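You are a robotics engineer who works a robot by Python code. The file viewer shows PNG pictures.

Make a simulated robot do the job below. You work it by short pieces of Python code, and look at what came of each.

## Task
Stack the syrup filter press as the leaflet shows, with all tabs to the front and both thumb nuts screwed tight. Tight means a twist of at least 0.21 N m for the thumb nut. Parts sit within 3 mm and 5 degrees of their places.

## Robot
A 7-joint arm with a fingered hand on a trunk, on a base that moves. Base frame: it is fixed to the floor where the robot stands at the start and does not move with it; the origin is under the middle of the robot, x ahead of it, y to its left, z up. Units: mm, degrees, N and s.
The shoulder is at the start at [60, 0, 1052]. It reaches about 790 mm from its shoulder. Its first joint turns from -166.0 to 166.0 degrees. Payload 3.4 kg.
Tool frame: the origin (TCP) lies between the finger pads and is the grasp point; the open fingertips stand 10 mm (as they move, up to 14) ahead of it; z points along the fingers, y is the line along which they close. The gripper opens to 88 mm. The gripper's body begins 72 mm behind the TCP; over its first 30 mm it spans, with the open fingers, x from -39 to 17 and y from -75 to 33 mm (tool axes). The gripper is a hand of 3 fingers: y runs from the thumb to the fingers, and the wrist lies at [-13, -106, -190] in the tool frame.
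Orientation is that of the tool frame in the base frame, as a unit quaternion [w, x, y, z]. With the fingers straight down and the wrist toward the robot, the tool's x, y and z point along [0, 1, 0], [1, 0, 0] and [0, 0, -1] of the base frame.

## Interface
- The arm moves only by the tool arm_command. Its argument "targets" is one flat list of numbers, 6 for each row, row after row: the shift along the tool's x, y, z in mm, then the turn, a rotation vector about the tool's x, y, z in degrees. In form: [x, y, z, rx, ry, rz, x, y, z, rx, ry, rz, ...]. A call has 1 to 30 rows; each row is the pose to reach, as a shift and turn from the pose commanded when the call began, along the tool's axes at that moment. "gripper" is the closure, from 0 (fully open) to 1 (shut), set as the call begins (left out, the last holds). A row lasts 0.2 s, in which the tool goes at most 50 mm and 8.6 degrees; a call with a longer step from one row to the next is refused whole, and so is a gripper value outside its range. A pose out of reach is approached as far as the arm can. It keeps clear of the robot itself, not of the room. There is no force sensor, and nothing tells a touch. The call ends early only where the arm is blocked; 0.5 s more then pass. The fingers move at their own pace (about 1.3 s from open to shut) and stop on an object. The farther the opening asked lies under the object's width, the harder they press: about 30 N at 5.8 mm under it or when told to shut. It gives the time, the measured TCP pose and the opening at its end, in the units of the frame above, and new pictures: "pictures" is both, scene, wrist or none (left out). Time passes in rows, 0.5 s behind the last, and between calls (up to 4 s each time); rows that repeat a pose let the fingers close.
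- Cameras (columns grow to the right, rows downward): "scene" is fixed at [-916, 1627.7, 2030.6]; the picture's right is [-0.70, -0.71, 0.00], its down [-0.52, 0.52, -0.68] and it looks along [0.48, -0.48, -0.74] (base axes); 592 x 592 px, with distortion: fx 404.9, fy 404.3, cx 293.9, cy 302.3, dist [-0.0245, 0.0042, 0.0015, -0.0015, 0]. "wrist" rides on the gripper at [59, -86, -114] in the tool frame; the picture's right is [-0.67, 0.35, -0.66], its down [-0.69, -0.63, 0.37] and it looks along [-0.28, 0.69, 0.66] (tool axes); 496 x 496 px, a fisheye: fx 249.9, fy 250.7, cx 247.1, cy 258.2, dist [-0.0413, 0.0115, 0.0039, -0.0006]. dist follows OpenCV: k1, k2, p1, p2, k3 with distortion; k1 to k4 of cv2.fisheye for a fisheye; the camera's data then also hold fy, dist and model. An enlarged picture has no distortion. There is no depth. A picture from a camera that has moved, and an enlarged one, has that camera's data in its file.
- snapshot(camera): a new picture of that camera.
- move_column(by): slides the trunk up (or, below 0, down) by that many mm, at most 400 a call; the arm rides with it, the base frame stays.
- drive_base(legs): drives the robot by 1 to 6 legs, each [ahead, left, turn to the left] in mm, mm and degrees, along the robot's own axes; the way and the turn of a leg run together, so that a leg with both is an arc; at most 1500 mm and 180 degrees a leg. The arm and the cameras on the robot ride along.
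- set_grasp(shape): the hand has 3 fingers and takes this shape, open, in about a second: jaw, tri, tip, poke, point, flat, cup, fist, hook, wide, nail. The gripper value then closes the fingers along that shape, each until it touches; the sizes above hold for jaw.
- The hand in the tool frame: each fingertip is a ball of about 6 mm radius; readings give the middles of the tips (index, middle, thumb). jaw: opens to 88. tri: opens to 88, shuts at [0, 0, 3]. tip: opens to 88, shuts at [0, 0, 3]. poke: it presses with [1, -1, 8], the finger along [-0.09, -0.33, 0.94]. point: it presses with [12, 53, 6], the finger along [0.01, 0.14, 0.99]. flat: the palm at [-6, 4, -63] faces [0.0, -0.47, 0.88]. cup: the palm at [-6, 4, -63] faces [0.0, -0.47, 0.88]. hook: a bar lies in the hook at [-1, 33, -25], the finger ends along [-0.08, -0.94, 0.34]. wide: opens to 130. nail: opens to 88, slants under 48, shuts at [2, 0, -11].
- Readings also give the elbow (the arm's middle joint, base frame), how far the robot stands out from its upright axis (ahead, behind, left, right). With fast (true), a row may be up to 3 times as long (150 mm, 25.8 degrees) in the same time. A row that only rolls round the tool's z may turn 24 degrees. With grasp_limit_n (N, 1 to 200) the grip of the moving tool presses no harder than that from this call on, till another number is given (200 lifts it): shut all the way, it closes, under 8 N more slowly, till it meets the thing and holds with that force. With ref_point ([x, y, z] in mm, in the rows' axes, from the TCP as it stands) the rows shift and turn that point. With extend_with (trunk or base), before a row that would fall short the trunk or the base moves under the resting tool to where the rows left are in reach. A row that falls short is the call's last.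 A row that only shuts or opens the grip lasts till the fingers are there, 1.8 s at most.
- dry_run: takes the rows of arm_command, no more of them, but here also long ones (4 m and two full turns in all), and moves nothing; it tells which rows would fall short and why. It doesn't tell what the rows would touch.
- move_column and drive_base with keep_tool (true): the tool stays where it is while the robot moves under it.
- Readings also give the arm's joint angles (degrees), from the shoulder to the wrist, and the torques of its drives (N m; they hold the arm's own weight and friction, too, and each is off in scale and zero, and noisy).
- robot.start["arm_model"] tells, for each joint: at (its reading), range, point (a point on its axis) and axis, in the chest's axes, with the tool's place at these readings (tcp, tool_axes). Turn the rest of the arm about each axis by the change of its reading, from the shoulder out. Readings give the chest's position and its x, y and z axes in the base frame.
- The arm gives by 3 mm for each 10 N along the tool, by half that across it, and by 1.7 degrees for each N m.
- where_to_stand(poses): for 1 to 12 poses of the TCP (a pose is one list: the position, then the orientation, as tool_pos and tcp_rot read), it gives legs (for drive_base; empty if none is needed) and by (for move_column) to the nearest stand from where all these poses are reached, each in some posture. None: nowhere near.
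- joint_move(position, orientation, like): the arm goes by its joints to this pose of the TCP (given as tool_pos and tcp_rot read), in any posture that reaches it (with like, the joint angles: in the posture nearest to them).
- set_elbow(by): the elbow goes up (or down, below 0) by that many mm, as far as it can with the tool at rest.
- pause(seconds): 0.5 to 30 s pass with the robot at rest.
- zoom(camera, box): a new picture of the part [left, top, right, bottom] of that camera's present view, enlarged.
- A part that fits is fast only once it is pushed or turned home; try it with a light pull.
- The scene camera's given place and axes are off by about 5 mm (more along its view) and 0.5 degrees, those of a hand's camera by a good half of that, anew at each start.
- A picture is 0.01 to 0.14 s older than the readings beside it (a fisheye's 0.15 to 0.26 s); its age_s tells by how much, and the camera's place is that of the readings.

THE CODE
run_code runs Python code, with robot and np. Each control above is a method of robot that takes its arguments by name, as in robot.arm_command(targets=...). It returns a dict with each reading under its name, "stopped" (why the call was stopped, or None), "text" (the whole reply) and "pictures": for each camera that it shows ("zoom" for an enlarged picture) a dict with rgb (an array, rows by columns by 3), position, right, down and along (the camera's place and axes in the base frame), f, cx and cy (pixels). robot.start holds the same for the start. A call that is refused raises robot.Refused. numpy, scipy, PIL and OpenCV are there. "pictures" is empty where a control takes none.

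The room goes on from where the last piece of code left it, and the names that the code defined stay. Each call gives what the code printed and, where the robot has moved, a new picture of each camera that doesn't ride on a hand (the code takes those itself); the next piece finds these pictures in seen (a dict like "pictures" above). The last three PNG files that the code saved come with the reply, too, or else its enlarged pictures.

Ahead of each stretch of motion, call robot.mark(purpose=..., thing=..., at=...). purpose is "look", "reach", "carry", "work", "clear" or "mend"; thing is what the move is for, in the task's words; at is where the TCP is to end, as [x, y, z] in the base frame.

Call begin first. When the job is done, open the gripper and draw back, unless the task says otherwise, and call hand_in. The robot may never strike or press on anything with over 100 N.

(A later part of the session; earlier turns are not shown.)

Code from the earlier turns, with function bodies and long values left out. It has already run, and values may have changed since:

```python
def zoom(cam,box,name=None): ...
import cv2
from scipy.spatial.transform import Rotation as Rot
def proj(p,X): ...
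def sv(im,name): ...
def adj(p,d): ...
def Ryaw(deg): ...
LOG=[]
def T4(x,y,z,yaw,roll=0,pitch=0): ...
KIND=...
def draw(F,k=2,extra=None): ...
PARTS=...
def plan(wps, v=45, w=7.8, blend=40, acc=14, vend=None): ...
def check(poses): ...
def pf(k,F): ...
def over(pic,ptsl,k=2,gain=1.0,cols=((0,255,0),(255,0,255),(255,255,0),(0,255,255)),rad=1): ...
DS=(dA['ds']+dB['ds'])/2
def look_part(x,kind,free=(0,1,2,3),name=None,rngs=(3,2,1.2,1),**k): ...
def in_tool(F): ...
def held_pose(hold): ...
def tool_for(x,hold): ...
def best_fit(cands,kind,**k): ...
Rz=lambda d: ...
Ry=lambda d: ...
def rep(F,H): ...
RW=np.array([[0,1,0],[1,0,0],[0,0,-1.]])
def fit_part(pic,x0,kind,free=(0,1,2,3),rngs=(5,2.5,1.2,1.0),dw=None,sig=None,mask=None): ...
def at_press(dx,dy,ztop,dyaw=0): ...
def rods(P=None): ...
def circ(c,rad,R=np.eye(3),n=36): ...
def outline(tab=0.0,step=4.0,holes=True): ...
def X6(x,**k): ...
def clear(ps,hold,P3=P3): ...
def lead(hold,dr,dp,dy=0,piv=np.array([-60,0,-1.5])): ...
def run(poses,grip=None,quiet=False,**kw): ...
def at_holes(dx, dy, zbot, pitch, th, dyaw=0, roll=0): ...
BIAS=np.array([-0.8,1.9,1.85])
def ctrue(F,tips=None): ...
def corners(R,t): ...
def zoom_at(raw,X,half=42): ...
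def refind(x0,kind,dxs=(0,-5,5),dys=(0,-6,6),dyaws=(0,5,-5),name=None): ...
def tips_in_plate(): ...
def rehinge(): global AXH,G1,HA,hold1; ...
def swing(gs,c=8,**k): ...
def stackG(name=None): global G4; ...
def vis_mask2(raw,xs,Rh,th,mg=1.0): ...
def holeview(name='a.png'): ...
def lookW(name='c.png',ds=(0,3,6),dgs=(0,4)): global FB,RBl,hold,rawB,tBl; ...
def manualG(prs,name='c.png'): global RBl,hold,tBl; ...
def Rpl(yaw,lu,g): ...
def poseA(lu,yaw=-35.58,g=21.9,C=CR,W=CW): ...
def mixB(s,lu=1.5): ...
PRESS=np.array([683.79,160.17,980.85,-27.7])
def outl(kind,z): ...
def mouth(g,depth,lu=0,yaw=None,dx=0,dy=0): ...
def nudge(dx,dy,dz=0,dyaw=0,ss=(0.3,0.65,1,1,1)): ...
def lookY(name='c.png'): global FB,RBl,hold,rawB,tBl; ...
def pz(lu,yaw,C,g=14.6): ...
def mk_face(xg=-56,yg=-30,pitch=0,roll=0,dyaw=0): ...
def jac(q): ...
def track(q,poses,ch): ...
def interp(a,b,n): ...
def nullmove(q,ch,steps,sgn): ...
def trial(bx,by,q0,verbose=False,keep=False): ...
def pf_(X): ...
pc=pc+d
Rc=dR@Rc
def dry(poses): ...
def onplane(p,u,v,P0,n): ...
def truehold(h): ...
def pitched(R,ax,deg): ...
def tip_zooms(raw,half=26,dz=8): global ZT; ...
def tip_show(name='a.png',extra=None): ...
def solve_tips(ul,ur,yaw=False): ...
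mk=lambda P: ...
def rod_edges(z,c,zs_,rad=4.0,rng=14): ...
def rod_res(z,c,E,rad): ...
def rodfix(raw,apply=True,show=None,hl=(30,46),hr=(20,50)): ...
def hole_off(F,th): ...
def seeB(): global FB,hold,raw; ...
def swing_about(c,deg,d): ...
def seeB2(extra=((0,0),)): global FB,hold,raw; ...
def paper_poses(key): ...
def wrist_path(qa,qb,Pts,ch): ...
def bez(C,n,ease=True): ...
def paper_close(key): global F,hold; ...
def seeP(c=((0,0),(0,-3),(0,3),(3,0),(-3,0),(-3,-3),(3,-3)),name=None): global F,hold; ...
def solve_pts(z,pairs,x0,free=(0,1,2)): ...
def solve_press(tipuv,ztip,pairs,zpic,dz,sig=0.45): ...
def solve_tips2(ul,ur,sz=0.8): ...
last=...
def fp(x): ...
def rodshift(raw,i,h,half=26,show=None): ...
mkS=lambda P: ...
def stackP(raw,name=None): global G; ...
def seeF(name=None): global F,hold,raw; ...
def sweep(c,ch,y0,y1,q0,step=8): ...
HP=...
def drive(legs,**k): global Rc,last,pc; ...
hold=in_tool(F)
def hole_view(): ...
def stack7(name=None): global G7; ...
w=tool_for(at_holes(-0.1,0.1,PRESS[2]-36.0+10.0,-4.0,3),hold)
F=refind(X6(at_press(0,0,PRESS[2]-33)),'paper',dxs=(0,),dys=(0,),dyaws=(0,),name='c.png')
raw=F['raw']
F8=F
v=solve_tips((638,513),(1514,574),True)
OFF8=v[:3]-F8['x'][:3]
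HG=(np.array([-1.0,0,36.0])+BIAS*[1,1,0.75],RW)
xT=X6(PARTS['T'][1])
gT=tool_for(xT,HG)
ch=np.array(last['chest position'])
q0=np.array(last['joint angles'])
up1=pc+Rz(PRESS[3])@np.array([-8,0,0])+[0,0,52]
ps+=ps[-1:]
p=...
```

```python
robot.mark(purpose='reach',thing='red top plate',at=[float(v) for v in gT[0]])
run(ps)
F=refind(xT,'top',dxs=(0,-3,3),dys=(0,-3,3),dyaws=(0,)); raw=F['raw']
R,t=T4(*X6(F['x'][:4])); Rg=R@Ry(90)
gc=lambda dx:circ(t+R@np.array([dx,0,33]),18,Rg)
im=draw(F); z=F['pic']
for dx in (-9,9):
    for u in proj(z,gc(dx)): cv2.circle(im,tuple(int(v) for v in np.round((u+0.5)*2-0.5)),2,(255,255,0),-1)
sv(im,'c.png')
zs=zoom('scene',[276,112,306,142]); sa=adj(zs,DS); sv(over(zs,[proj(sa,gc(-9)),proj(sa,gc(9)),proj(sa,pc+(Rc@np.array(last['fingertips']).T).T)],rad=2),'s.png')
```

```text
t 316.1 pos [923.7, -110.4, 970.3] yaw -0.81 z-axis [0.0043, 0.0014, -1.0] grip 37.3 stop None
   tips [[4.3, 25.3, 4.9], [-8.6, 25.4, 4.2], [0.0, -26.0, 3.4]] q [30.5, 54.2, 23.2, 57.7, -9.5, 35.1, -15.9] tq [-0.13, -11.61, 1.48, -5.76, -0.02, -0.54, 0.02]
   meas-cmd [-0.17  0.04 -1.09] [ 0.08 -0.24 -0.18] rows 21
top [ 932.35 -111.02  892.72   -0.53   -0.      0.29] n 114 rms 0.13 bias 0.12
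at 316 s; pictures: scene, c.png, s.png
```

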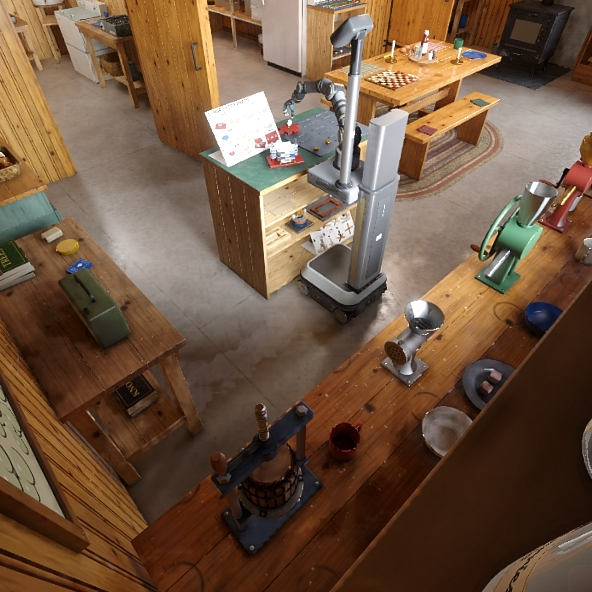

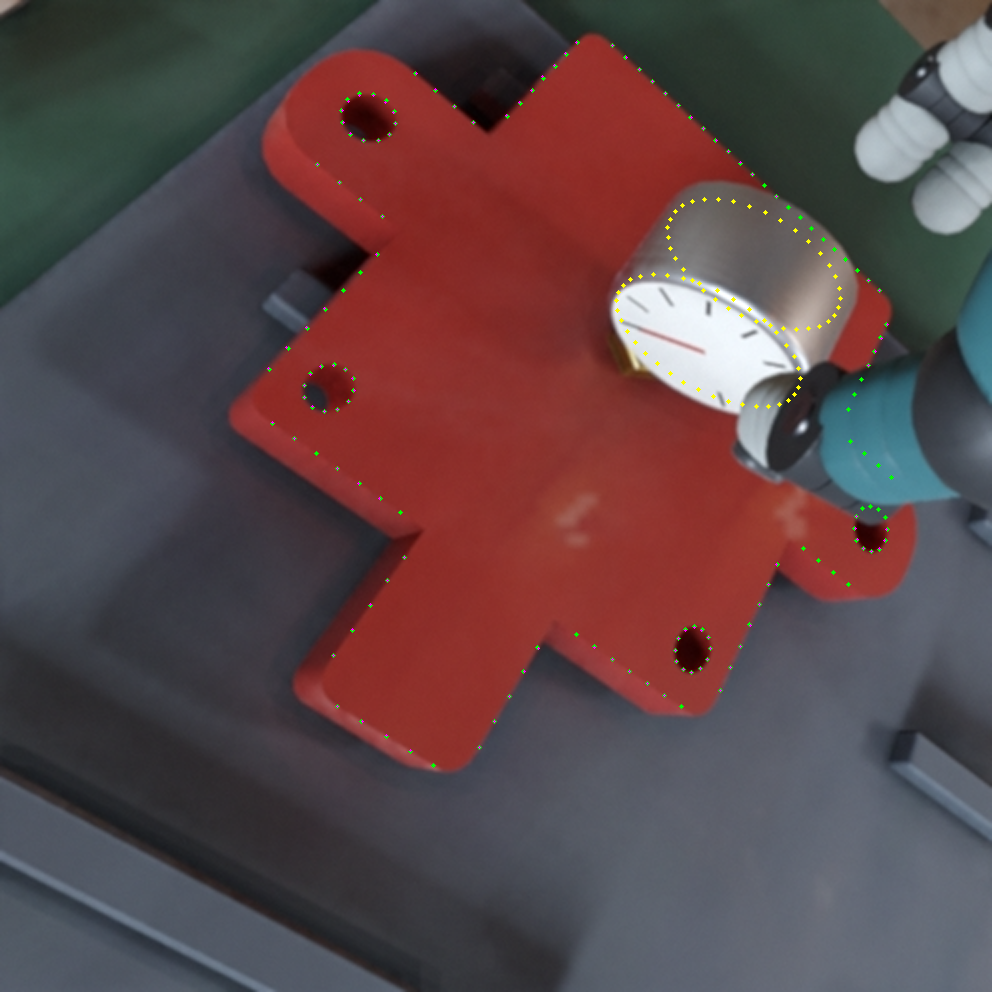

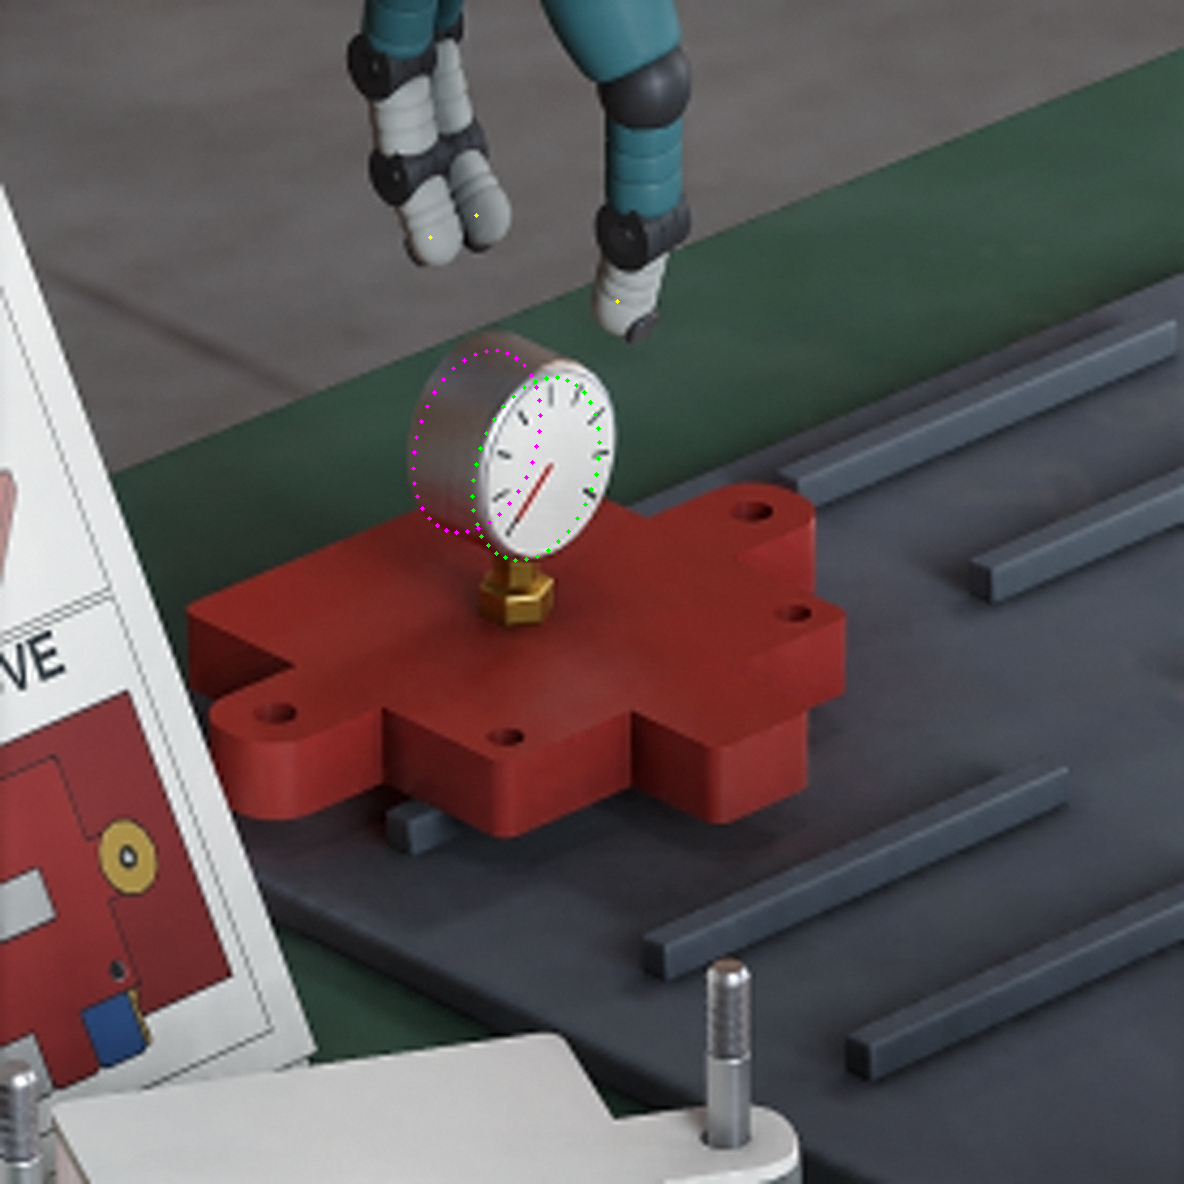

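```python
HG=(np.array([-1.3,0,36.8])+BIAS*[1,1,0.75],RW)
xT=X6(F['x'][:4]); xT[2]=892.2; gT=tool_for(xT,HG)
robot.mark(purpose='reach',thing='red top plate',at=[float(v) for v in gT[0]])
ps=plan([(gT[0]+[0,0,24],gT[1],14),(gT[0],gT[1],10)],acc=6,blend=8); ps+=ps[-1:]; assert check(ps); run(ps)
F=look_part(xT,'top',free=range(6),rngs=(6,4,2,1.2,1)); pf('T',F); rep(F,HG); ctrue(F); print(tool_for(X6(F['x'][:4]),HG)[0]-pc)
```

```text
t 317.6 pos [930.2, -107.6, 930.7] yaw -0.81 z-axis [0.0043, 0.0014, -1.0] grip 37.3 stop None
   tips [[4.3, 25.3, 4.9], [-8.6, 25.4, 4.2], [0.0, -26.0, 3.4]] q [29.2, 59.1, 22.2, 56.2, -10.0, 31.5, -16.1] tq [-0.81, -11.18, 1.41, -6.16, -0.05, -0.55, 0.02]
   meas-cmd [-0.27  1.3   0.31] [ 0.08 -0.24 -0.28] rows 6
T [ 933.72 -112.06  890.72   -0.43    0.01    0.22] n 94 rms 0.15 bias 0.12
   in tool [-3.12  3.28 39.67] rot vs wanted (roll,pitch,yaw) [0.01 0.22 0.1 ]
   true tips [[23.8, 6.6, 33.0], [23.9, -6.3, 33.7], [-27.5, 2.4, 34.3]]
[ 1.36 -1.04 -1.48]
at 318 s; pictures: scene, 1320_zoom.png
```

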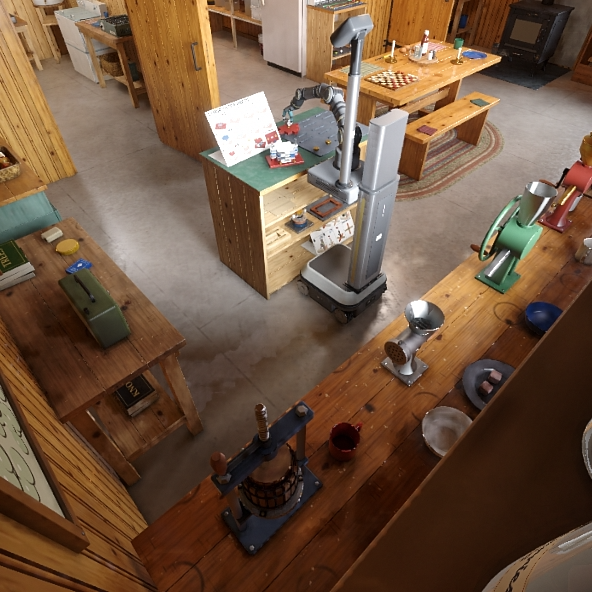

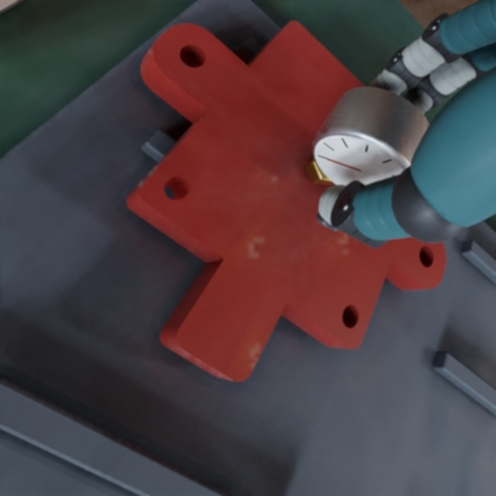

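```python
tg=(pc+[1.5,-0.6,-1.0],Rc)
r=run([tg]*5,grip=1.0,grasp_limit_n=25)
F=look_part(F['x'],'top',free=range(6),rngs=(6,4,2,1.2,1)); pf('T',F); rep(F,HG); ctrue(F); hold=in_tool(F)
def seeT(name=None):
    global F,hold,raw
    F=best_fit([np.array(held_pose(lead(hold,dr,dp,dy,piv=np.array([0,0,33.])))) for dr,dp,dy in ((0,0,0),(0,0,3),(0,0,-3),(3,0,0),(-3,0,0),(0,3,0),(0,-3,0))],'top'); pf('top',F); rep(F,HG); ctrue(F); hold=in_tool(F); raw=F['raw']
    if name: sv(draw(F),name)
if last['grip_width']>6:
    robot.mark(purpose='carry',thing='red top plate',at=[683,159,1000])
    ps=plan([(pc+np.array([-3,0,20.]),Rc,7)],acc=4); r=run(ps+ps[-1:]*2); seeT('c.png')
```

```text
t 319.2 pos [932.8, -110.5, 929.9] yaw -0.81 z-axis [0.0043, 0.0014, -1.0] grip 13.7 stop None
   tips [[6.5, 12.3, 3.7], [-8.9, 13.7, 2.9], [-0.2, -15.0, 2.3]] q [29.2, 59.8, 22.3, 55.3, -10.0, 31.8, -16.3] tq [-0.81, -11.69, 1.63, -5.67, 0.03, -0.27, 0.0]
   meas-cmd [ 0.83 -1.    0.51] [ 0.08 -0.24 -0.28] rows 5
T [ 932.67 -112.41  891.98   -0.49    0.06    0.31] n 94 rms 0.14 bias 0.12
   in tool [-2.9   0.72 37.41] rot vs wanted (roll,pitch,yaw) [0.06 0.31 0.04]
   true tips [[13.3, 8.6, 31.9], [14.7, -6.8, 32.7], [-14.0, 1.9, 33.2]]
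t 320.5 pos [928.6, -109.8, 949.4] yaw -0.81 z-axis [0.0043, 0.0014, -1.0] grip 12.2 stop None
   tips [[7.8, 11.4, 2.1], [-9.3, 14.4, 4.3], [-0.1, -15.3, 2.0]] q [29.6, 57.0, 22.5, 56.5, -9.6, 33.3, -16.0] tq [-0.33, -13.83, 2.17, -8.91, 0.07, -1.01, 0.01]
   meas-cmd [-0.37 -0.3   0.01] [ 0.08 -0.24 -0.28] rows 6
top [ 928.98 -110.34  911.23    3.79    1.5     0.17] n 107 rms 0.14 bias 0.12
   in tool [-0.84  0.02 38.16] rot vs wanted (roll,pitch,yaw) [1.5  0.23 4.31]
   true tips [[13.7, 7.7, 34.1], [15.4, -9.6, 32.3], [-13.5, 1.8, 34.2]]
at 321 s; pictures: scene, c.png
```

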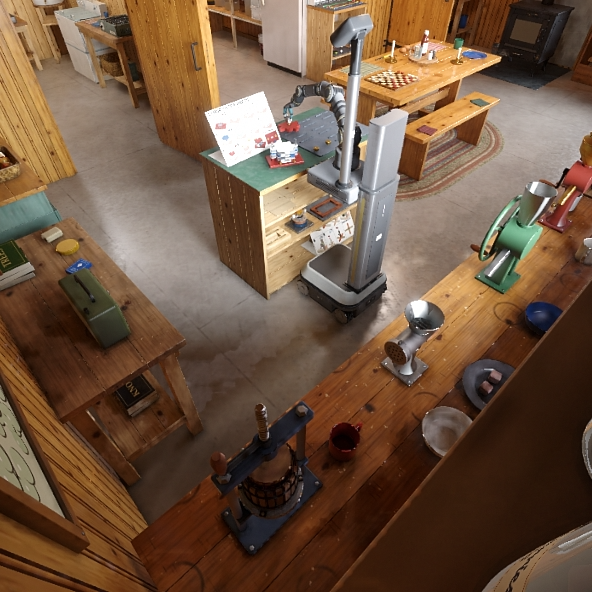

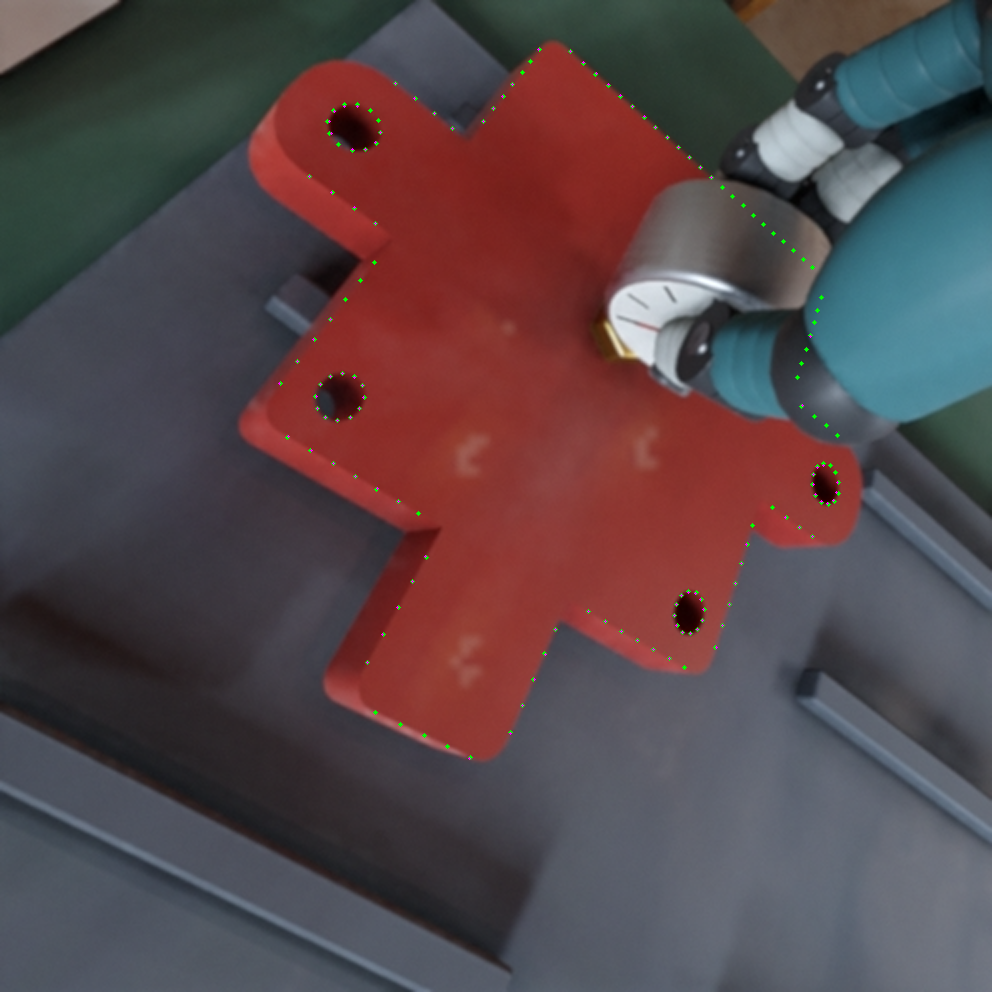

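```python
PRESS[:]=[684.8,158.0,981.3,-27.75]
PT3=np.c_[outline(0,holes=False)[0][:,:2],-16+0*outline(0,holes=False)[0][:,0]]
x0=np.array(held_pose(hold)); ch=np.array(last['chest position']); q0=np.array(last['joint angles'])
tg=tool_for(at_holes(0,0,PRESS[2]+7,0,16),hold)
wl=[fp([890,-112,975,0]),fp([775,-30,1025,-14]),fp(at_press(0,-10,PRESS[2]+16+22)),tg]
ps=plan(wl,v=32,acc=8,blend=[50,90,12]); ps+=ps[-1:]*2; print(len(ps),clear(ps,hold,PT3),dry(ps))
for (p,R),(q,e) in list(zip(ps,track(q0,ps,ch)))[1::2]:
    X=p+(R@(hold[0]+PT3@hold[1].T).T).T; m=X[X[:,1]>-10]
    print(p.round(0),q.round(0),round(e,1),'zmin',X[:,2].min().round(0),'xmax at y>-10',m[:,0].max().round(0) if len(m) else None)
```

```text
19 11.401708287010202 every row is in reach
[ 917. -110.  969.] [ 31.  51.  22.  63.  -9.  33. -14.] 0.0 zmin 914.0 xmax at y>-10 None
[ 884. -103. 1010.] [32. 38. 20. 76. -9. 31. -9.] 0.0 zmin 956.0 xmax at y>-10 None
[ 836.  -72. 1037.] [ 28.  23.  16.  93. -11.  28.   3.] 0.0 zmin 982.0 xmax at y>-10 857.0
[ 791.  -32. 1053.] [ 19.  10.  11. 106. -17.  28.  20.] 0.0 zmin 999.0 xmax at y>-10 849.0
[ 753.   18. 1060.] [ 11.   1.  11. 115. -29.  31.  42.] 0.0 zmin 1006.0 xmax at y>-10 813.0
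[ 722.   73. 1060.] [  5.  -3.  16. 120. -37.  38.  62.] 0.0 zmin 1006.0 xmax at y>-10 784.0
[ 694.  127. 1058.] [  0.  -4.  23. 122. -40.  47.  78.] 0.0 zmin 1004.0 xmax at y>-10 757.0
[ 684.  156. 1048.] [ -3.  -2.  27. 121. -43.  51.  87.] 0.0 zmin 994.0 xmax at y>-10 748.0
[ 686.  160. 1042.] [ -3.  -0.  28. 121. -45.  51.  88.] 0.0 zmin 988.0 xmax at y>-10 750.0
at 321 s; pictures: scene
```

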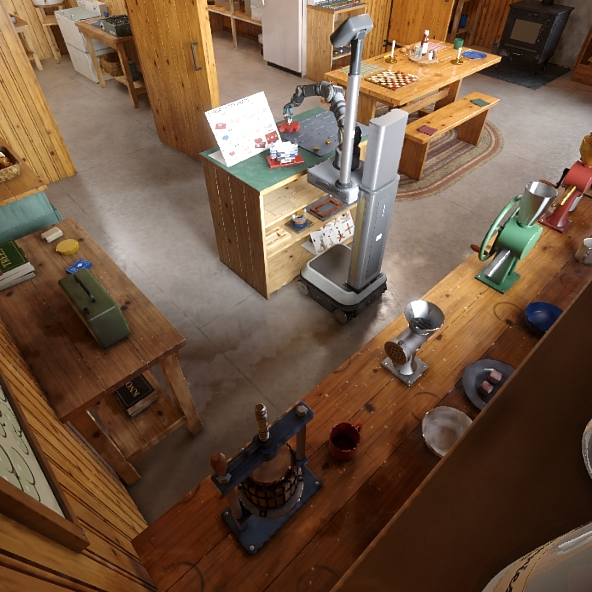

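```python
robot.mark(purpose='carry',thing='red top plate',at=[float(v) for v in ps[-1][0]])
run(ps); seeT('c.png'); hole_off(F,16)
zS=zoom_at(raw,corners(*T4(*X6(at_press(0,0,PRESS[2]-33)))))
R,t=T4(*X6(at_press(0,0,PRESS[2]-32.93))); P,N=outline(0); 
sv(over(zS,[proj(zS,(R@np.c_[P[:,:2],0*P[:,0]].T).T+t)],rad=1,gain=1.3),'b.png'); zoom('scene',[266,116,310,160],'s.png');
```

```text
t 325.2 pos [684.9, 157.8, 1042.7] yaw -31.84 z-axis [-0.008, -0.0227, -0.9997] grip 13.2 stop None
   tips [[1.7, 11.8, 3.0], [-9.5, 13.7, 3.2], [-4.8, -15.0, 2.3]] q [-1.0, -0.4, 29.1, 121.2, -44.7, 50.2, 88.1] tq [0.17, -6.61, 0.14, -7.62, -0.53, -0.16, -0.03]
   meas-cmd [-0.7  -1.86  0.28] [ 0.11 -0.09  0.22] rows 19
top [ 681.95  154.24 1003.89  -26.87    0.3     1.29] n 100 rms 0.19 bias 0.12
   in tool [-5.53 -0.41 38.69] rot vs wanted (roll,pitch,yaw) [1.74 1.51 5.21]
   true tips [[13.8, 6.2, 34.0], [14.7, -5.1, 34.2], [-13.5, 2.2, 34.2]]
   hole-rod in press axes [-2.17 -4.59  6.94]
   hole-rod in press axes [-0.09 -4.57  6.24]
at 325 s; pictures: scene, c.png, b.png, s.png
```

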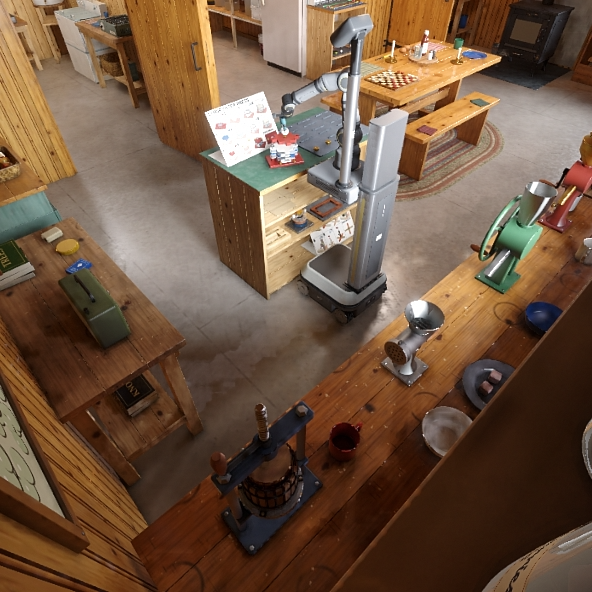

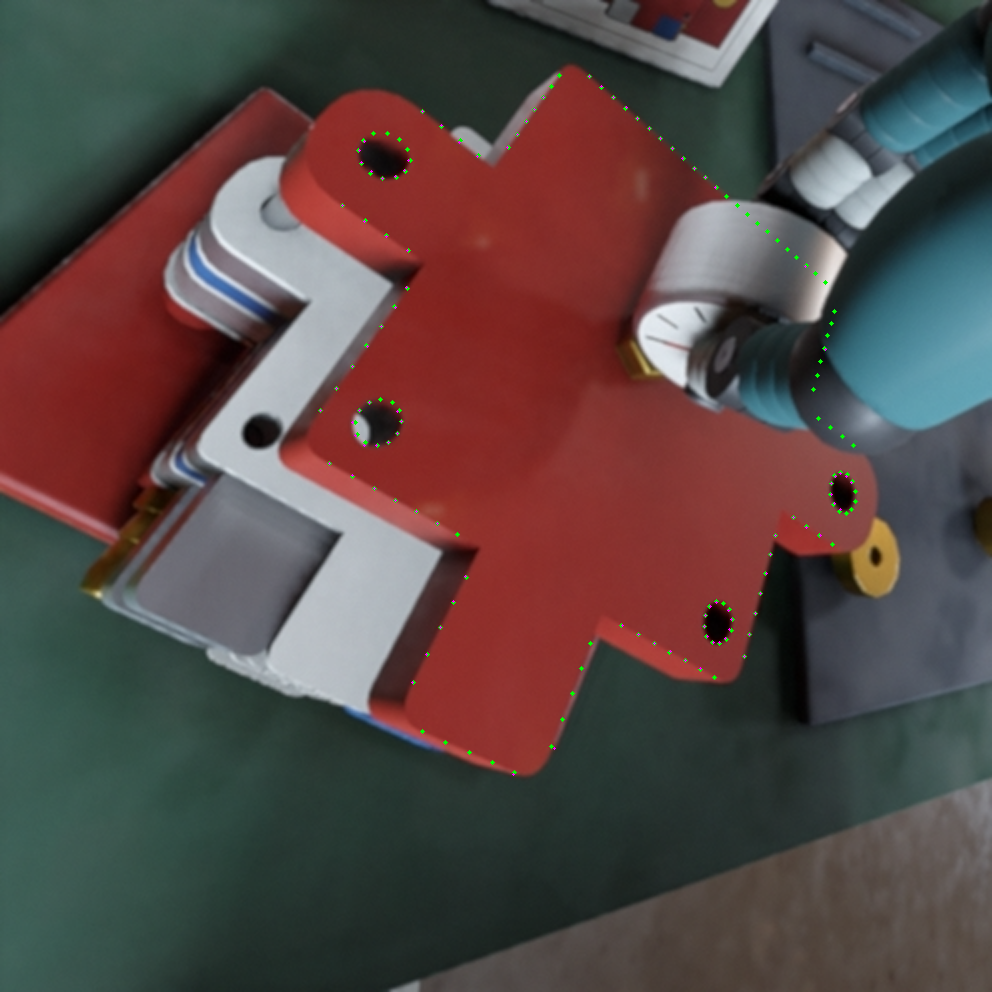

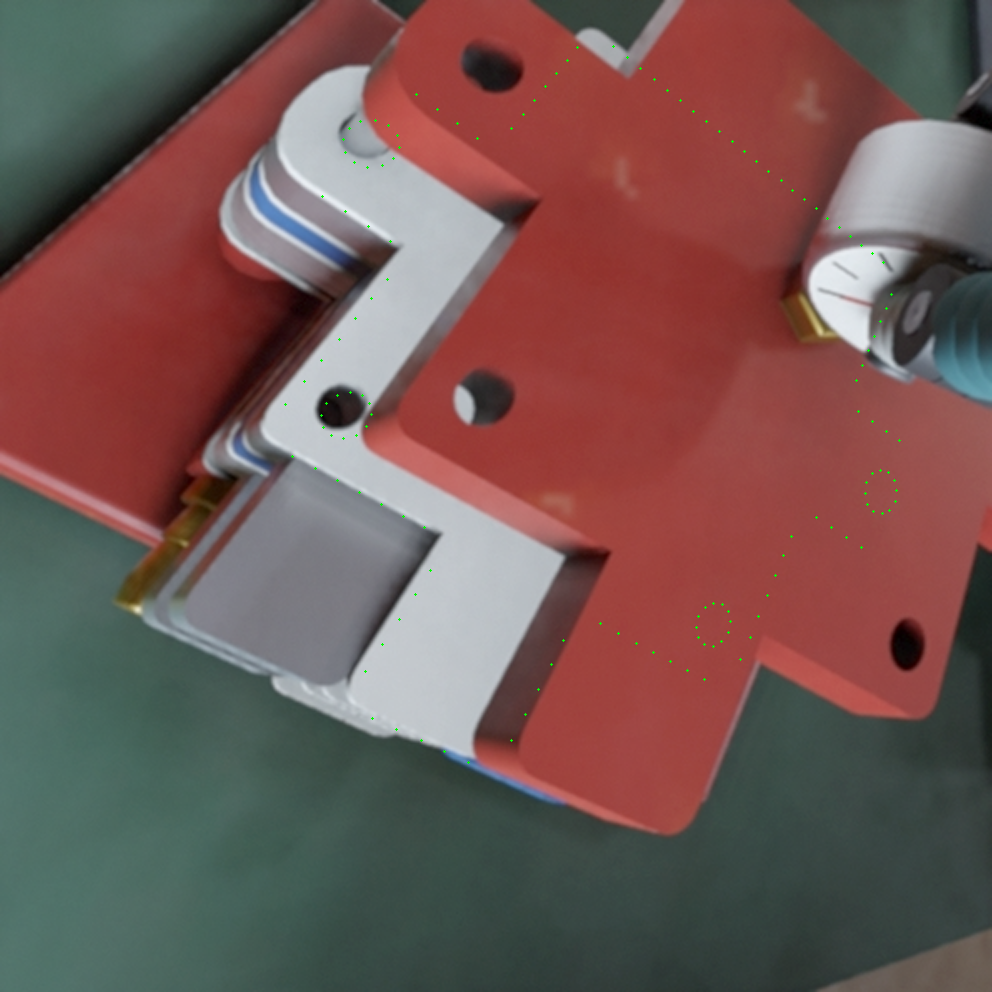

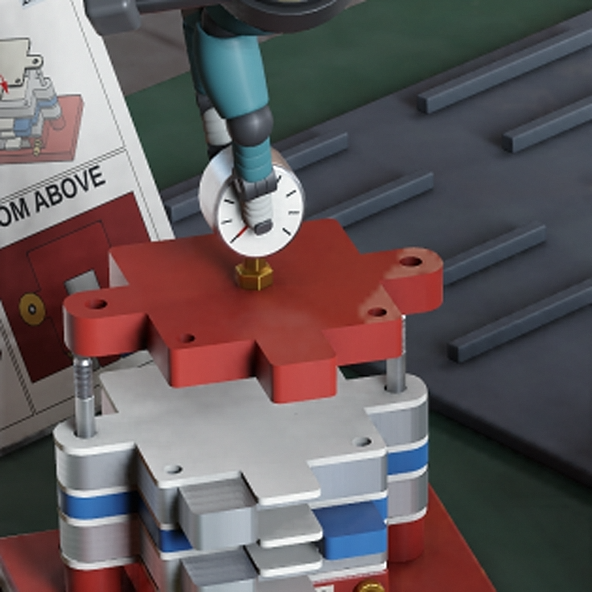

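```python
x=solve_pts(zS,[((-41,41,0),(340,407)),((-13,50,0),(403,243)),((-50,14,0),(441,533))],X6(at_press(0,0,PRESS[2]-32.93)),free=(0,1,2))
mk8=lambda P:((P[:,1]>12)&(P[:,0]<-8))|((P[:,0]<-74)&(P[:,1]>-5))|((P[:,1]>48)&(P[:,0]>43))|((P[:,0]>49)&(P[:,1]>42))
def stack8(x=None,name=None):
    global G8
    xs=X6([*(PRESS[:3]-OFF8),-27.75]) if x is None else x; pic=zoom_at(raw,corners(*T4(*xs))); best=None
    for dx in (0,-1.5,1.5):
        for dy in (0,-1.5,1.5):
            for dz in (0,-1.5,1.5):
                try: g=fit_part(pic,xs+[dx,dy,dz,0,0,0],'paper',free=(0,1,2,3),rngs=(1.8,1.2,1),mask=mk8,sig=(9,9,3,0.25))
                except Exception: continue
                if best is None or g['n']-100*g['rms']>best['n']-100*best['rms']: best=g
    G8=best; pf('stack',G8); PRESS[:3]=G8['x'][:3]+OFF8
    if name: sv(draw(G8),name)
stack8(x,'b.png'); hole_off(F,16)
```

```text
pts [686.02 159.61 949.6  -27.75   0.     0.  ] [-0.37 -0.44 -0.2   0.38  0.56  0.09]
stack [686.19 159.21 948.99 -27.74   0.     0.  ] n 15 rms 0.06 bias 0.25
   hole-rod in press axes [-2.49 -6.    6.33]
   hole-rod in press axes [-0.41 -5.98  5.62]
at 325 s; pictures: b.png
```

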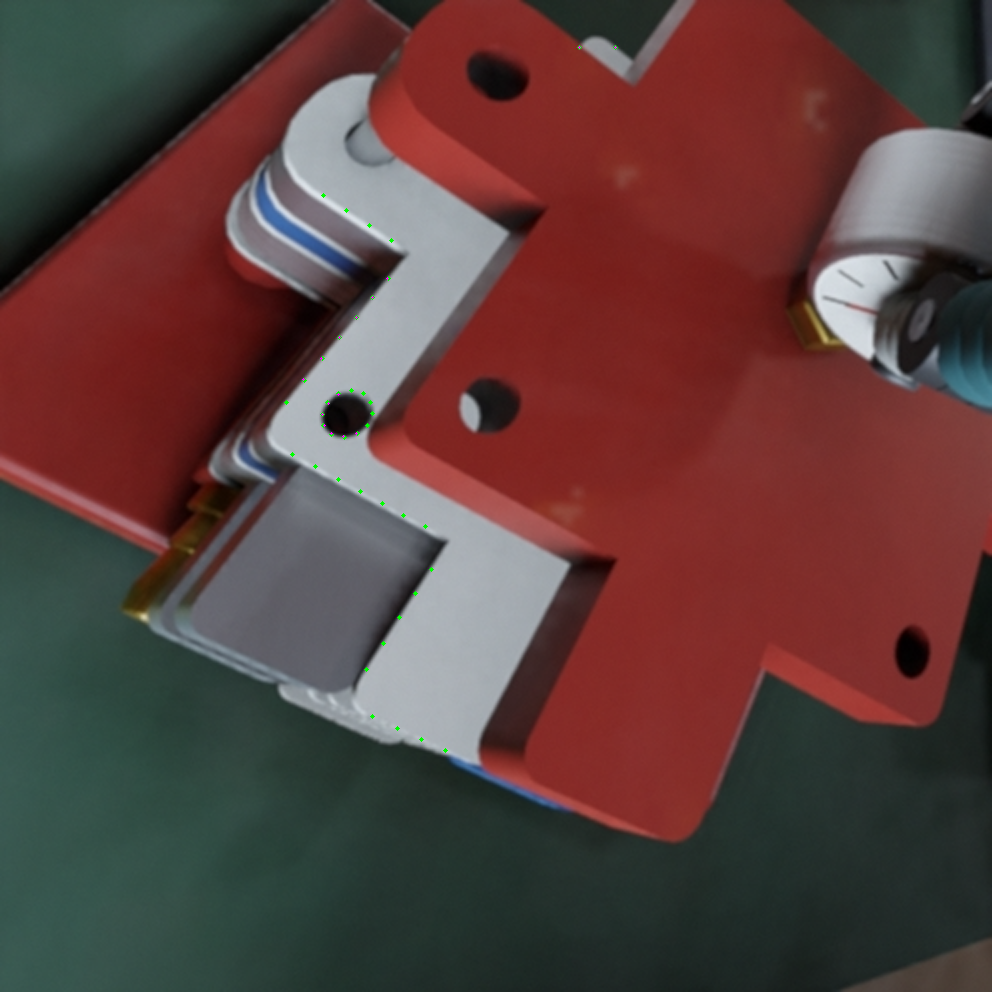

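```python
w=tool_for(at_holes(0,0,PRESS[2]+2,0,16),hold)
print(w[0]-pc, np.degrees(Rot.from_matrix(w[1]@Rc.T).as_rotvec()))
robot.mark(purpose='carry',thing='red top plate',at=[float(v) for v in w[0]])
ps=plan([(w[0],w[1],4)],acc=3); run(ps+ps[-1:]*2); seeT('c.png'); stack8(name='b.png'); hole_off(F,16); zoom('scene',[266,116,310,160],'s.png');
```

```text
[ 3.2   5.39 -4.  ] [-0.85 -1.01 -0.88]
t 326.3 pos [689.2, 164.4, 1037.8] yaw -33.00 z-axis [0.0049, -0.0383, -0.9993] grip 13.3 stop None
   tips [[2.5, 12.5, 2.3], [-8.9, 13.2, 2.8], [-1.8, -16.1, 2.2]] q [-2.1, 1.8, 30.0, 120.3, -48.0, 52.0, 92.7] tq [-0.28, -6.2, 0.35, -8.21, -0.61, 0.06, 0.0]
   meas-cmd [ 0.41 -0.65 -0.63] [ 0.07  0.15 -0.07] rows 5
top [686.86 160.29 999.84 -34.45   0.27  -1.51] n 102 rms 0.17 bias 0.12
   in tool [-3.91 -0.11 38.73] rot vs wanted (roll,pitch,yaw) [ 1.9   0.1  -1.51]
   true tips [[14.3, 7.1, 34.4], [15.3, -4.3, 34.3], [-14.2, 2.1, 34.6]]
stack [686.5  159.4  949.83 -27.78   0.     0.  ] n 8 rms 0.02 bias 0.25
   hole-rod in press axes [8.62 0.82 1.41]
   hole-rod in press axes [-7.23  1.75  0.76]
at 326 s; pictures: scene, c.png, b.png, s.png
```

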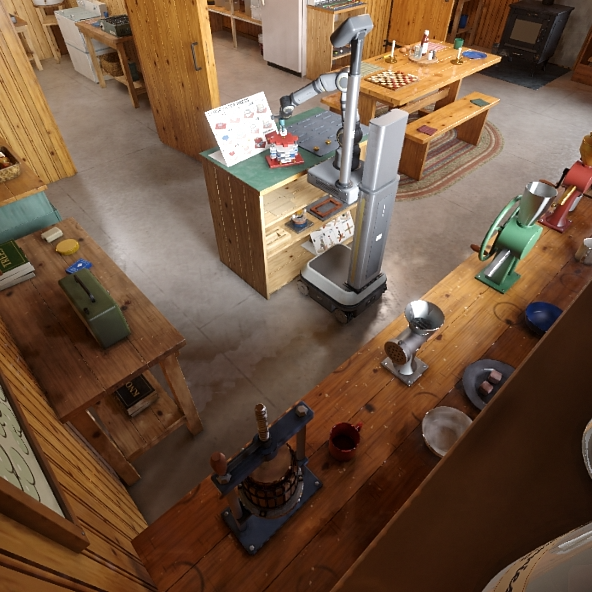

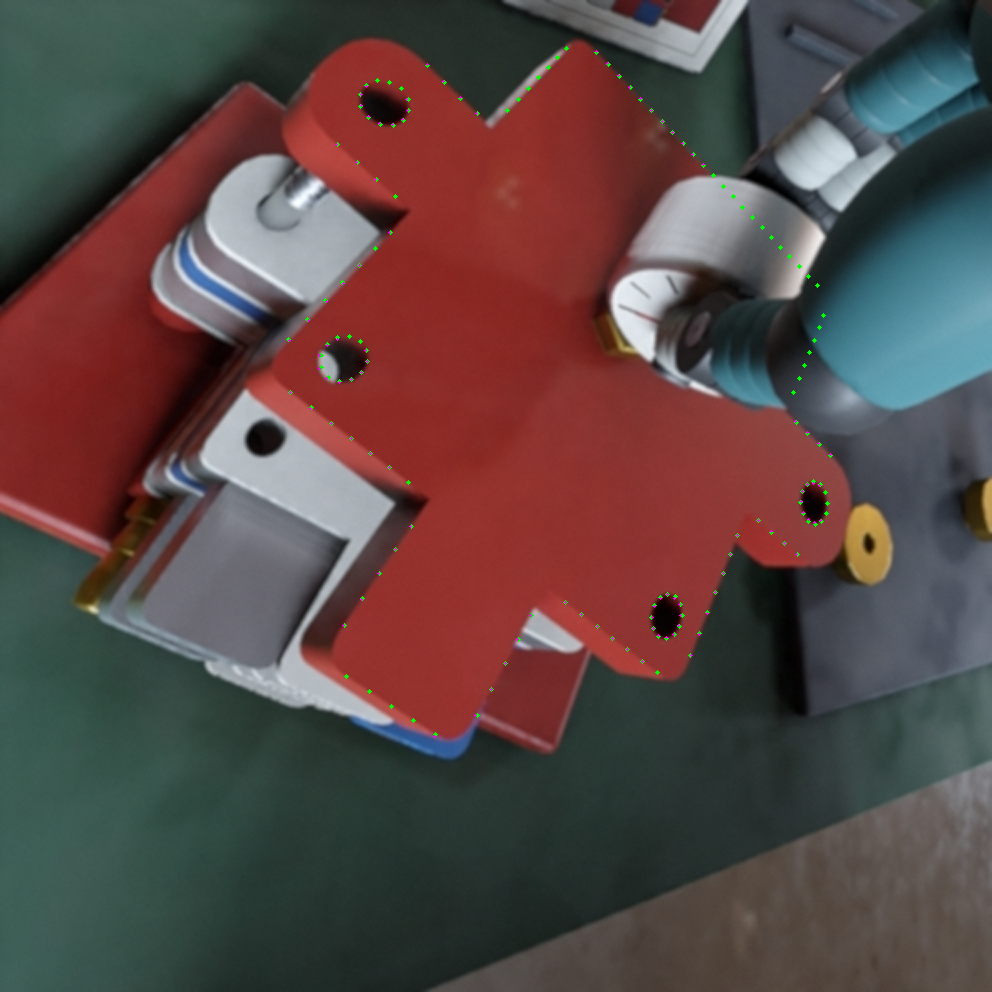

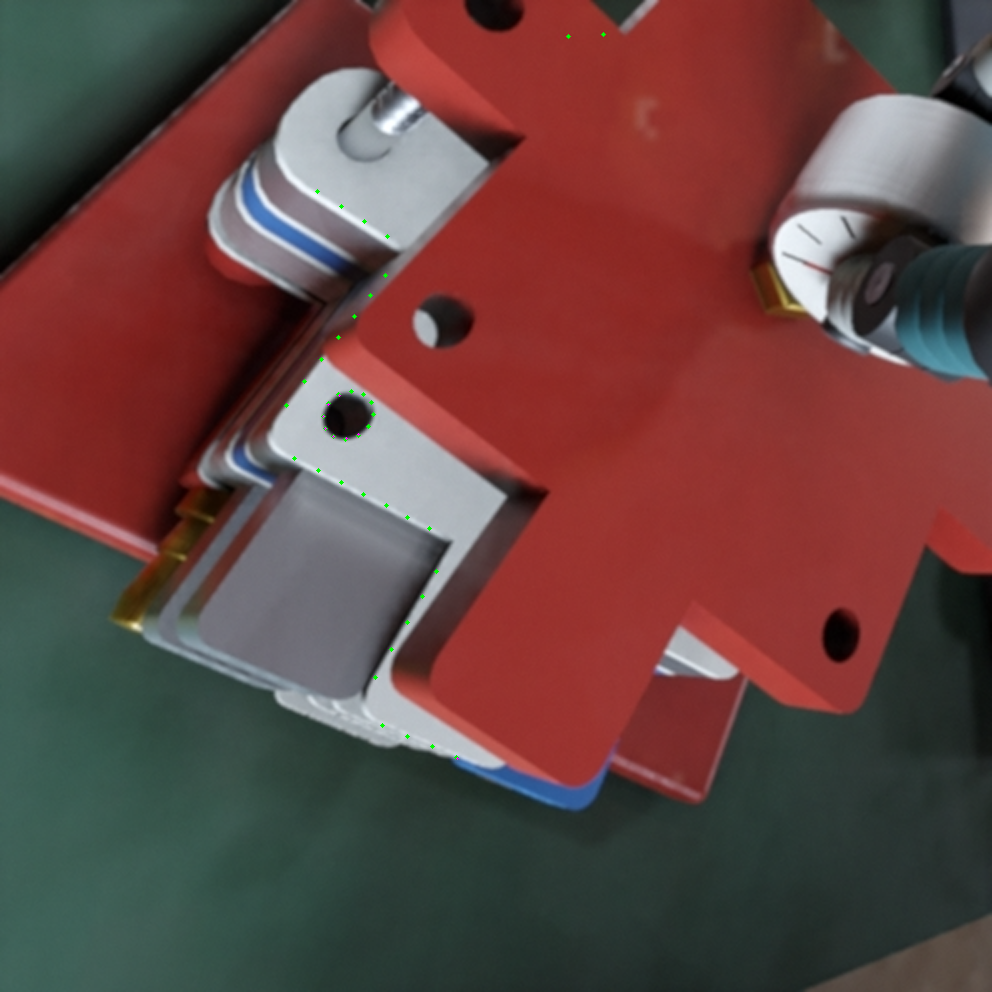

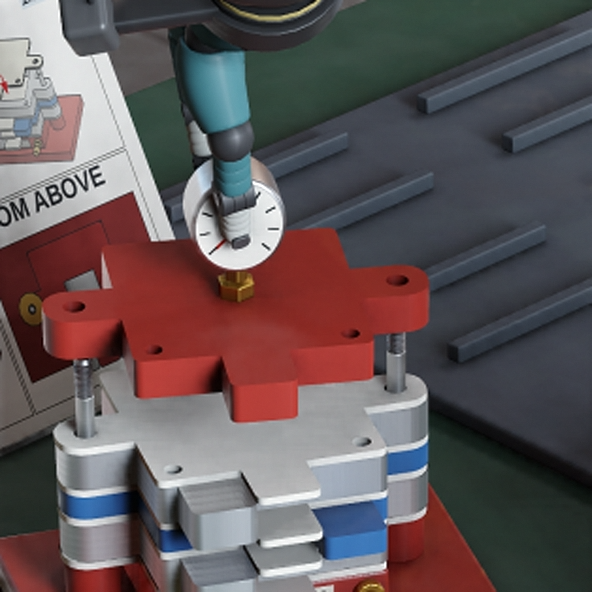

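```python
for r in LOG[-9:]:
    print(r['text'].split('\n')[0][:20], np.round(r['tool_pos'],1), r['grip_width'], r['fingertips'])
print(LOG[-1]['text'])
print(hold[0], Rot.from_matrix(hold[1]).as_euler('ZYX',degrees=True), HG[0])
```

```text
clock: 307.7 [630.2 186.1 977.9] 17.2 [[5.4, 15.1, 4.0], [-10.1, 13.5, 2.9], [0.2, -20.7, 2.8]]
clock: 308.9 [630.7 186.4 960.4] 17.2 [[3.9, 15.2, 5.3], [-10.1, 13.5, 2.9], [0.2, -20.7, 2.8]]
clock: 311.1 [629.6 188.5 961.1] 37.3 [[4.3, 25.3, 4.9], [-8.6, 25.4, 4.2], [0.0, -26.0, 3.4]]
clock: 316.1 [ 923.7 -110.4  970.3] 37.3 [[4.3, 25.3, 4.9], [-8.6, 25.4, 4.2], [0.0, -26.0, 3.4]]
clock: 317.6 [ 930.2 -107.6  930.7] 37.3 [[4.3, 25.3, 4.9], [-8.6, 25.4, 4.2], [0.0, -26.0, 3.4]]
clock: 319.2 [ 932.8 -110.5  929.9] 13.7 [[6.5, 12.3, 3.7], [-8.9, 13.7, 2.9], [-0.2, -15.0, 2.3]]
clock: 320.5 [ 928.6 -109.8  949.4] 12.2 [[7.8, 11.4, 2.1], [-9.3, 14.4, 4.3], [-0.1, -15.3, 2.0]]
clock: 325.2 [ 684.9  157.8 1042.7] 13.2 [[1.7, 11.8, 3.0], [-9.5, 13.7, 3.2], [-4.8, -15.0, 2.3]]
clock: 326.3 [ 689.2  164.4 1037.8] 13.3 [[2.5, 12.5, 2.3], [-8.9, 13.2, 2.8], [-1.8, -16.1, 2.2]]
clock: 326.3
tool_pos: [689.2, 164.4, 1037.8]
tcp_rot: [0.018, 0.879, 0.477, -0.007]
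grip_width: 13.3
shape: jaw
fingertips: [[2.5, 12.5, 2.3], [-8.9, 13.2, 2.8], [-1.8, -16.1, 2.2]]
joint angles: [-2.1, 1.8, 30.0, 120.3, -48.0, 52.0, 92.7]
joint torques: [-0.28, -6.2, 0.35, -8.21, -0.61, 0.06, 0.0]
elbow: [354.9, 68.2, 1360.0]
joints allow a turn about the tool's z of: [140.0, -30.0]
trunk travel left (down, up): [-574.0, 16.0]
robot x, y, heading: [252.5, 47.5, -0.2]
stands out: [469.0, 265.0, 269.0, 268.0]
chest position: [255.2, 50.3, 1102.0]
chest axes: [[1.0, -0.0055, 0.0001], [0.0055, 1.0, -0.0008], [-0.0001, 0.0008, 1.0]]
[-3.91 -0.11 38.73] [  91.51   -0.12 -178.11] [-2.1   1.9  38.19]
at 326 s; pictures: none, as the robot has not moved
```

```python
pic=zoom_at(raw,corners(*T4(*G8['x'])))
for x0 in ([685.2,159.0,949,-27.75],[686.5,159.4,949.8,-27.75]):
  for rg in ((3,2,1.2,1),(1.8,1.2,1)):
    g=fit_part(pic,X6(x0),'paper',free=(0,1,2,3),rngs=rg,mask=mk8,sig=(9,9,3,0.25)); pf('g',g)
```

```text
g [686.16 160.06 952.83 -27.78   0.     0.  ] n 8 rms 0.07 bias 0.25
g [686.16 160.04 952.72 -27.78   0.     0.  ] n 8 rms 0.08 bias 0.25
g [686.14 160.12 952.95 -27.78   0.     0.  ] n 9 rms 0.18 bias 0.25
g [686.2  160.03 952.6  -27.78   0.     0.  ] n 9 rms 0.16 bias 0.25
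at 326 s; pictures: 1344_zoom.png
```

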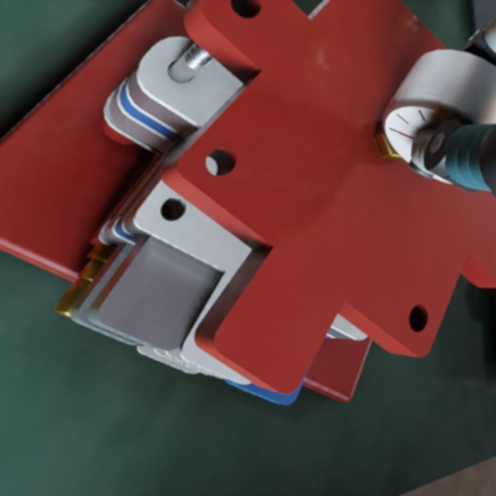

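```python
print(KIND)
xs=X6([686.5,159.4,949.83,-27.75]); R,t=T4(*xs); P,N=outline(0)
sv(over(pic,[proj(pic,(R@np.c_[P[:,:2],0*P[:,0]].T).T+t)],rad=1,gain=1.2),'b.png')
```

```text
{'paper': {'tab': 0, 'th': 3, 'sil': True, 'sign': -1, 'minG': 6}, 'frame': {'tab': 28, 'th': 16, 'sil': False, 'sign': 0, 'minG': 3}, 'blue': {'tab': -28, 'th': 10, 'sil': False, 'sign': 0, 'minG': 3}, 'top': {'tab': 0, 'th': 16, 'sil': False, 'sign': 0, 'minG': 2}}
at 326 s; pictures: b.png
```

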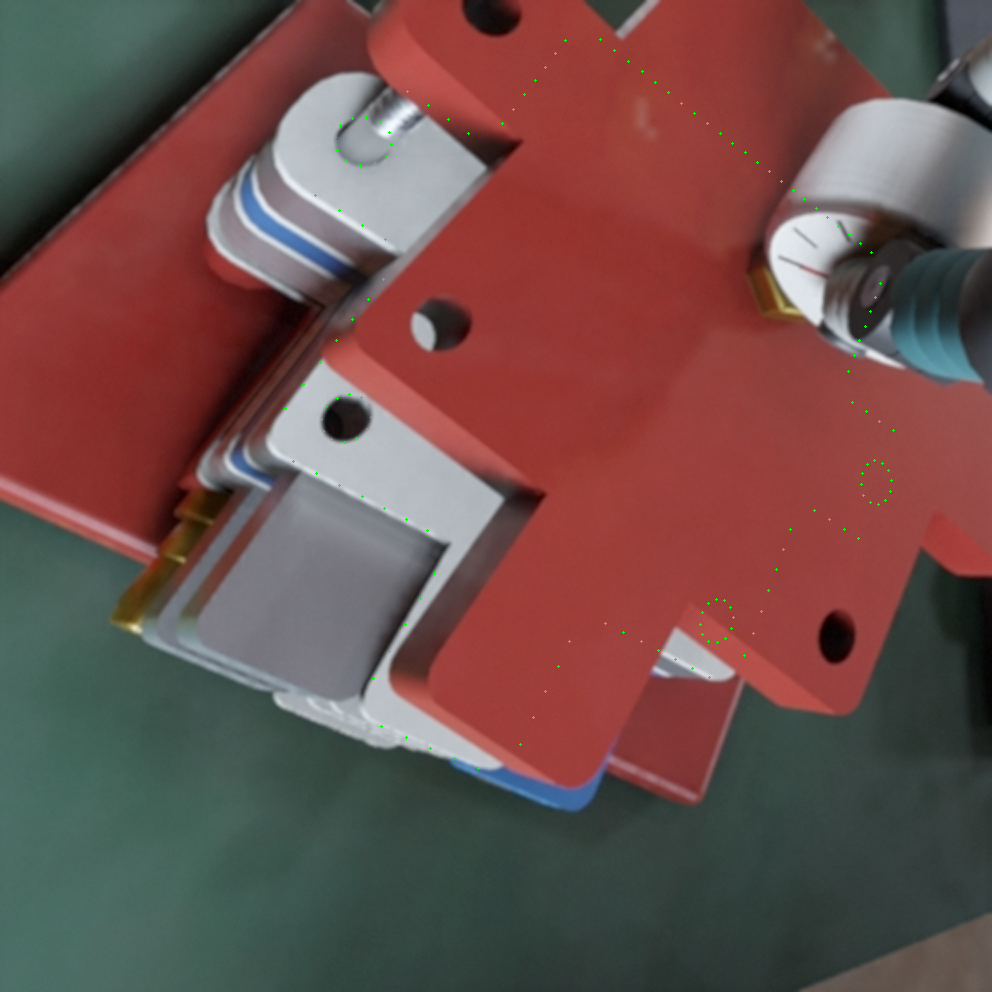

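```python
PRESS[2]=982.4; rodshift(raw,0,(17,29))
w=tool_for(at_holes(0,0,PRESS[2]+2,0,16),hold)
print(w[0]-pc, np.degrees(Rot.from_matrix(w[1]@Rc.T).as_rotvec()))
ps=plan([(w[0],w[1],8)],acc=5); run(ps+ps[-1:]*2); seeT('c.png'); hole_off(F,16)
def stack9(name=None):
    global G8
    xs=X6([*(PRESS[:3]-OFF8),-27.75]); pic=zoom_at(raw,corners(*T4(*xs)))
    KIND['pp']=dict(tab=0,th=3,sil=False,sign=-1,minG=2.5)
    G8=fit_part(pic,xs,'pp',free=(0,1,2,3),rngs=(2,1.5,1.2,1),mask=lambda P:mk8(P)|((P[:,1]>55)&(P[:,0]<3)),sig=(9,9,1.5,0.25)); pf('stack',G8); PRESS[:3]=G8['x'][:3]+OFF8
    if name: sv(draw(G8),name)
stack9('b.png'); hole_off(F,16);rodshift(raw,0,(17,29)); zoom('scene',[266,116,310,160],'s.png');
```

```text
rod 0 shift 0.17 along (press axes) [-0.09 -1.    0.  ] support 0.08
[-0.4  -1.11  0.55] [0.55 1.43 6.7 ]
t 328.0 pos [688.0, 163.4, 1038.5] yaw -26.50 z-axis [-0.0126, -0.029, -0.9995] grip 11.8 stop None
   tips [[2.5, 12.5, 2.3], [-10.0, 12.5, 3.1], [-1.6, -16.0, 2.0]] q [-0.8, -0.5, 28.8, 121.7, -44.4, 46.6, 83.2] tq [-0.24, -6.29, 0.31, -8.19, -0.54, -0.09, 0.0]
   meas-cmd [-0.39 -0.54 -0.48] [ 0.07 -0.06 -0.26] rows 8
top [686.13 160.42 999.81 -28.54   0.25   0.53] n 103 rms 0.16 bias 0.12
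   in tool [-2.86 -0.52 39.28] rot vs wanted (roll,pitch,yaw) [ 2.16  0.63 -2.3 ]
   true tips [[14.3, 6.5, 35.1], [14.8, -6.0, 34.8], [-14.0, 1.2, 35.2]]
   hole-rod in press axes [0.36 1.09 1.71]
   hole-rod in press axes [-1.53  1.1   1.11]
stack [685.35 158.32 948.71 -27.79   0.     0.  ] n 30 rms 0.21 bias 0.12
   hole-rod in press axes [0.87 2.59 2.47]
   hole-rod in press axes [-1.01  2.6   1.88]
  rod 0 shift 0.06 along (press axes) [ 0.02 -1.    0.  ] support 3.04
at 328 s; pictures: scene, c.png, b.png, s.png
```

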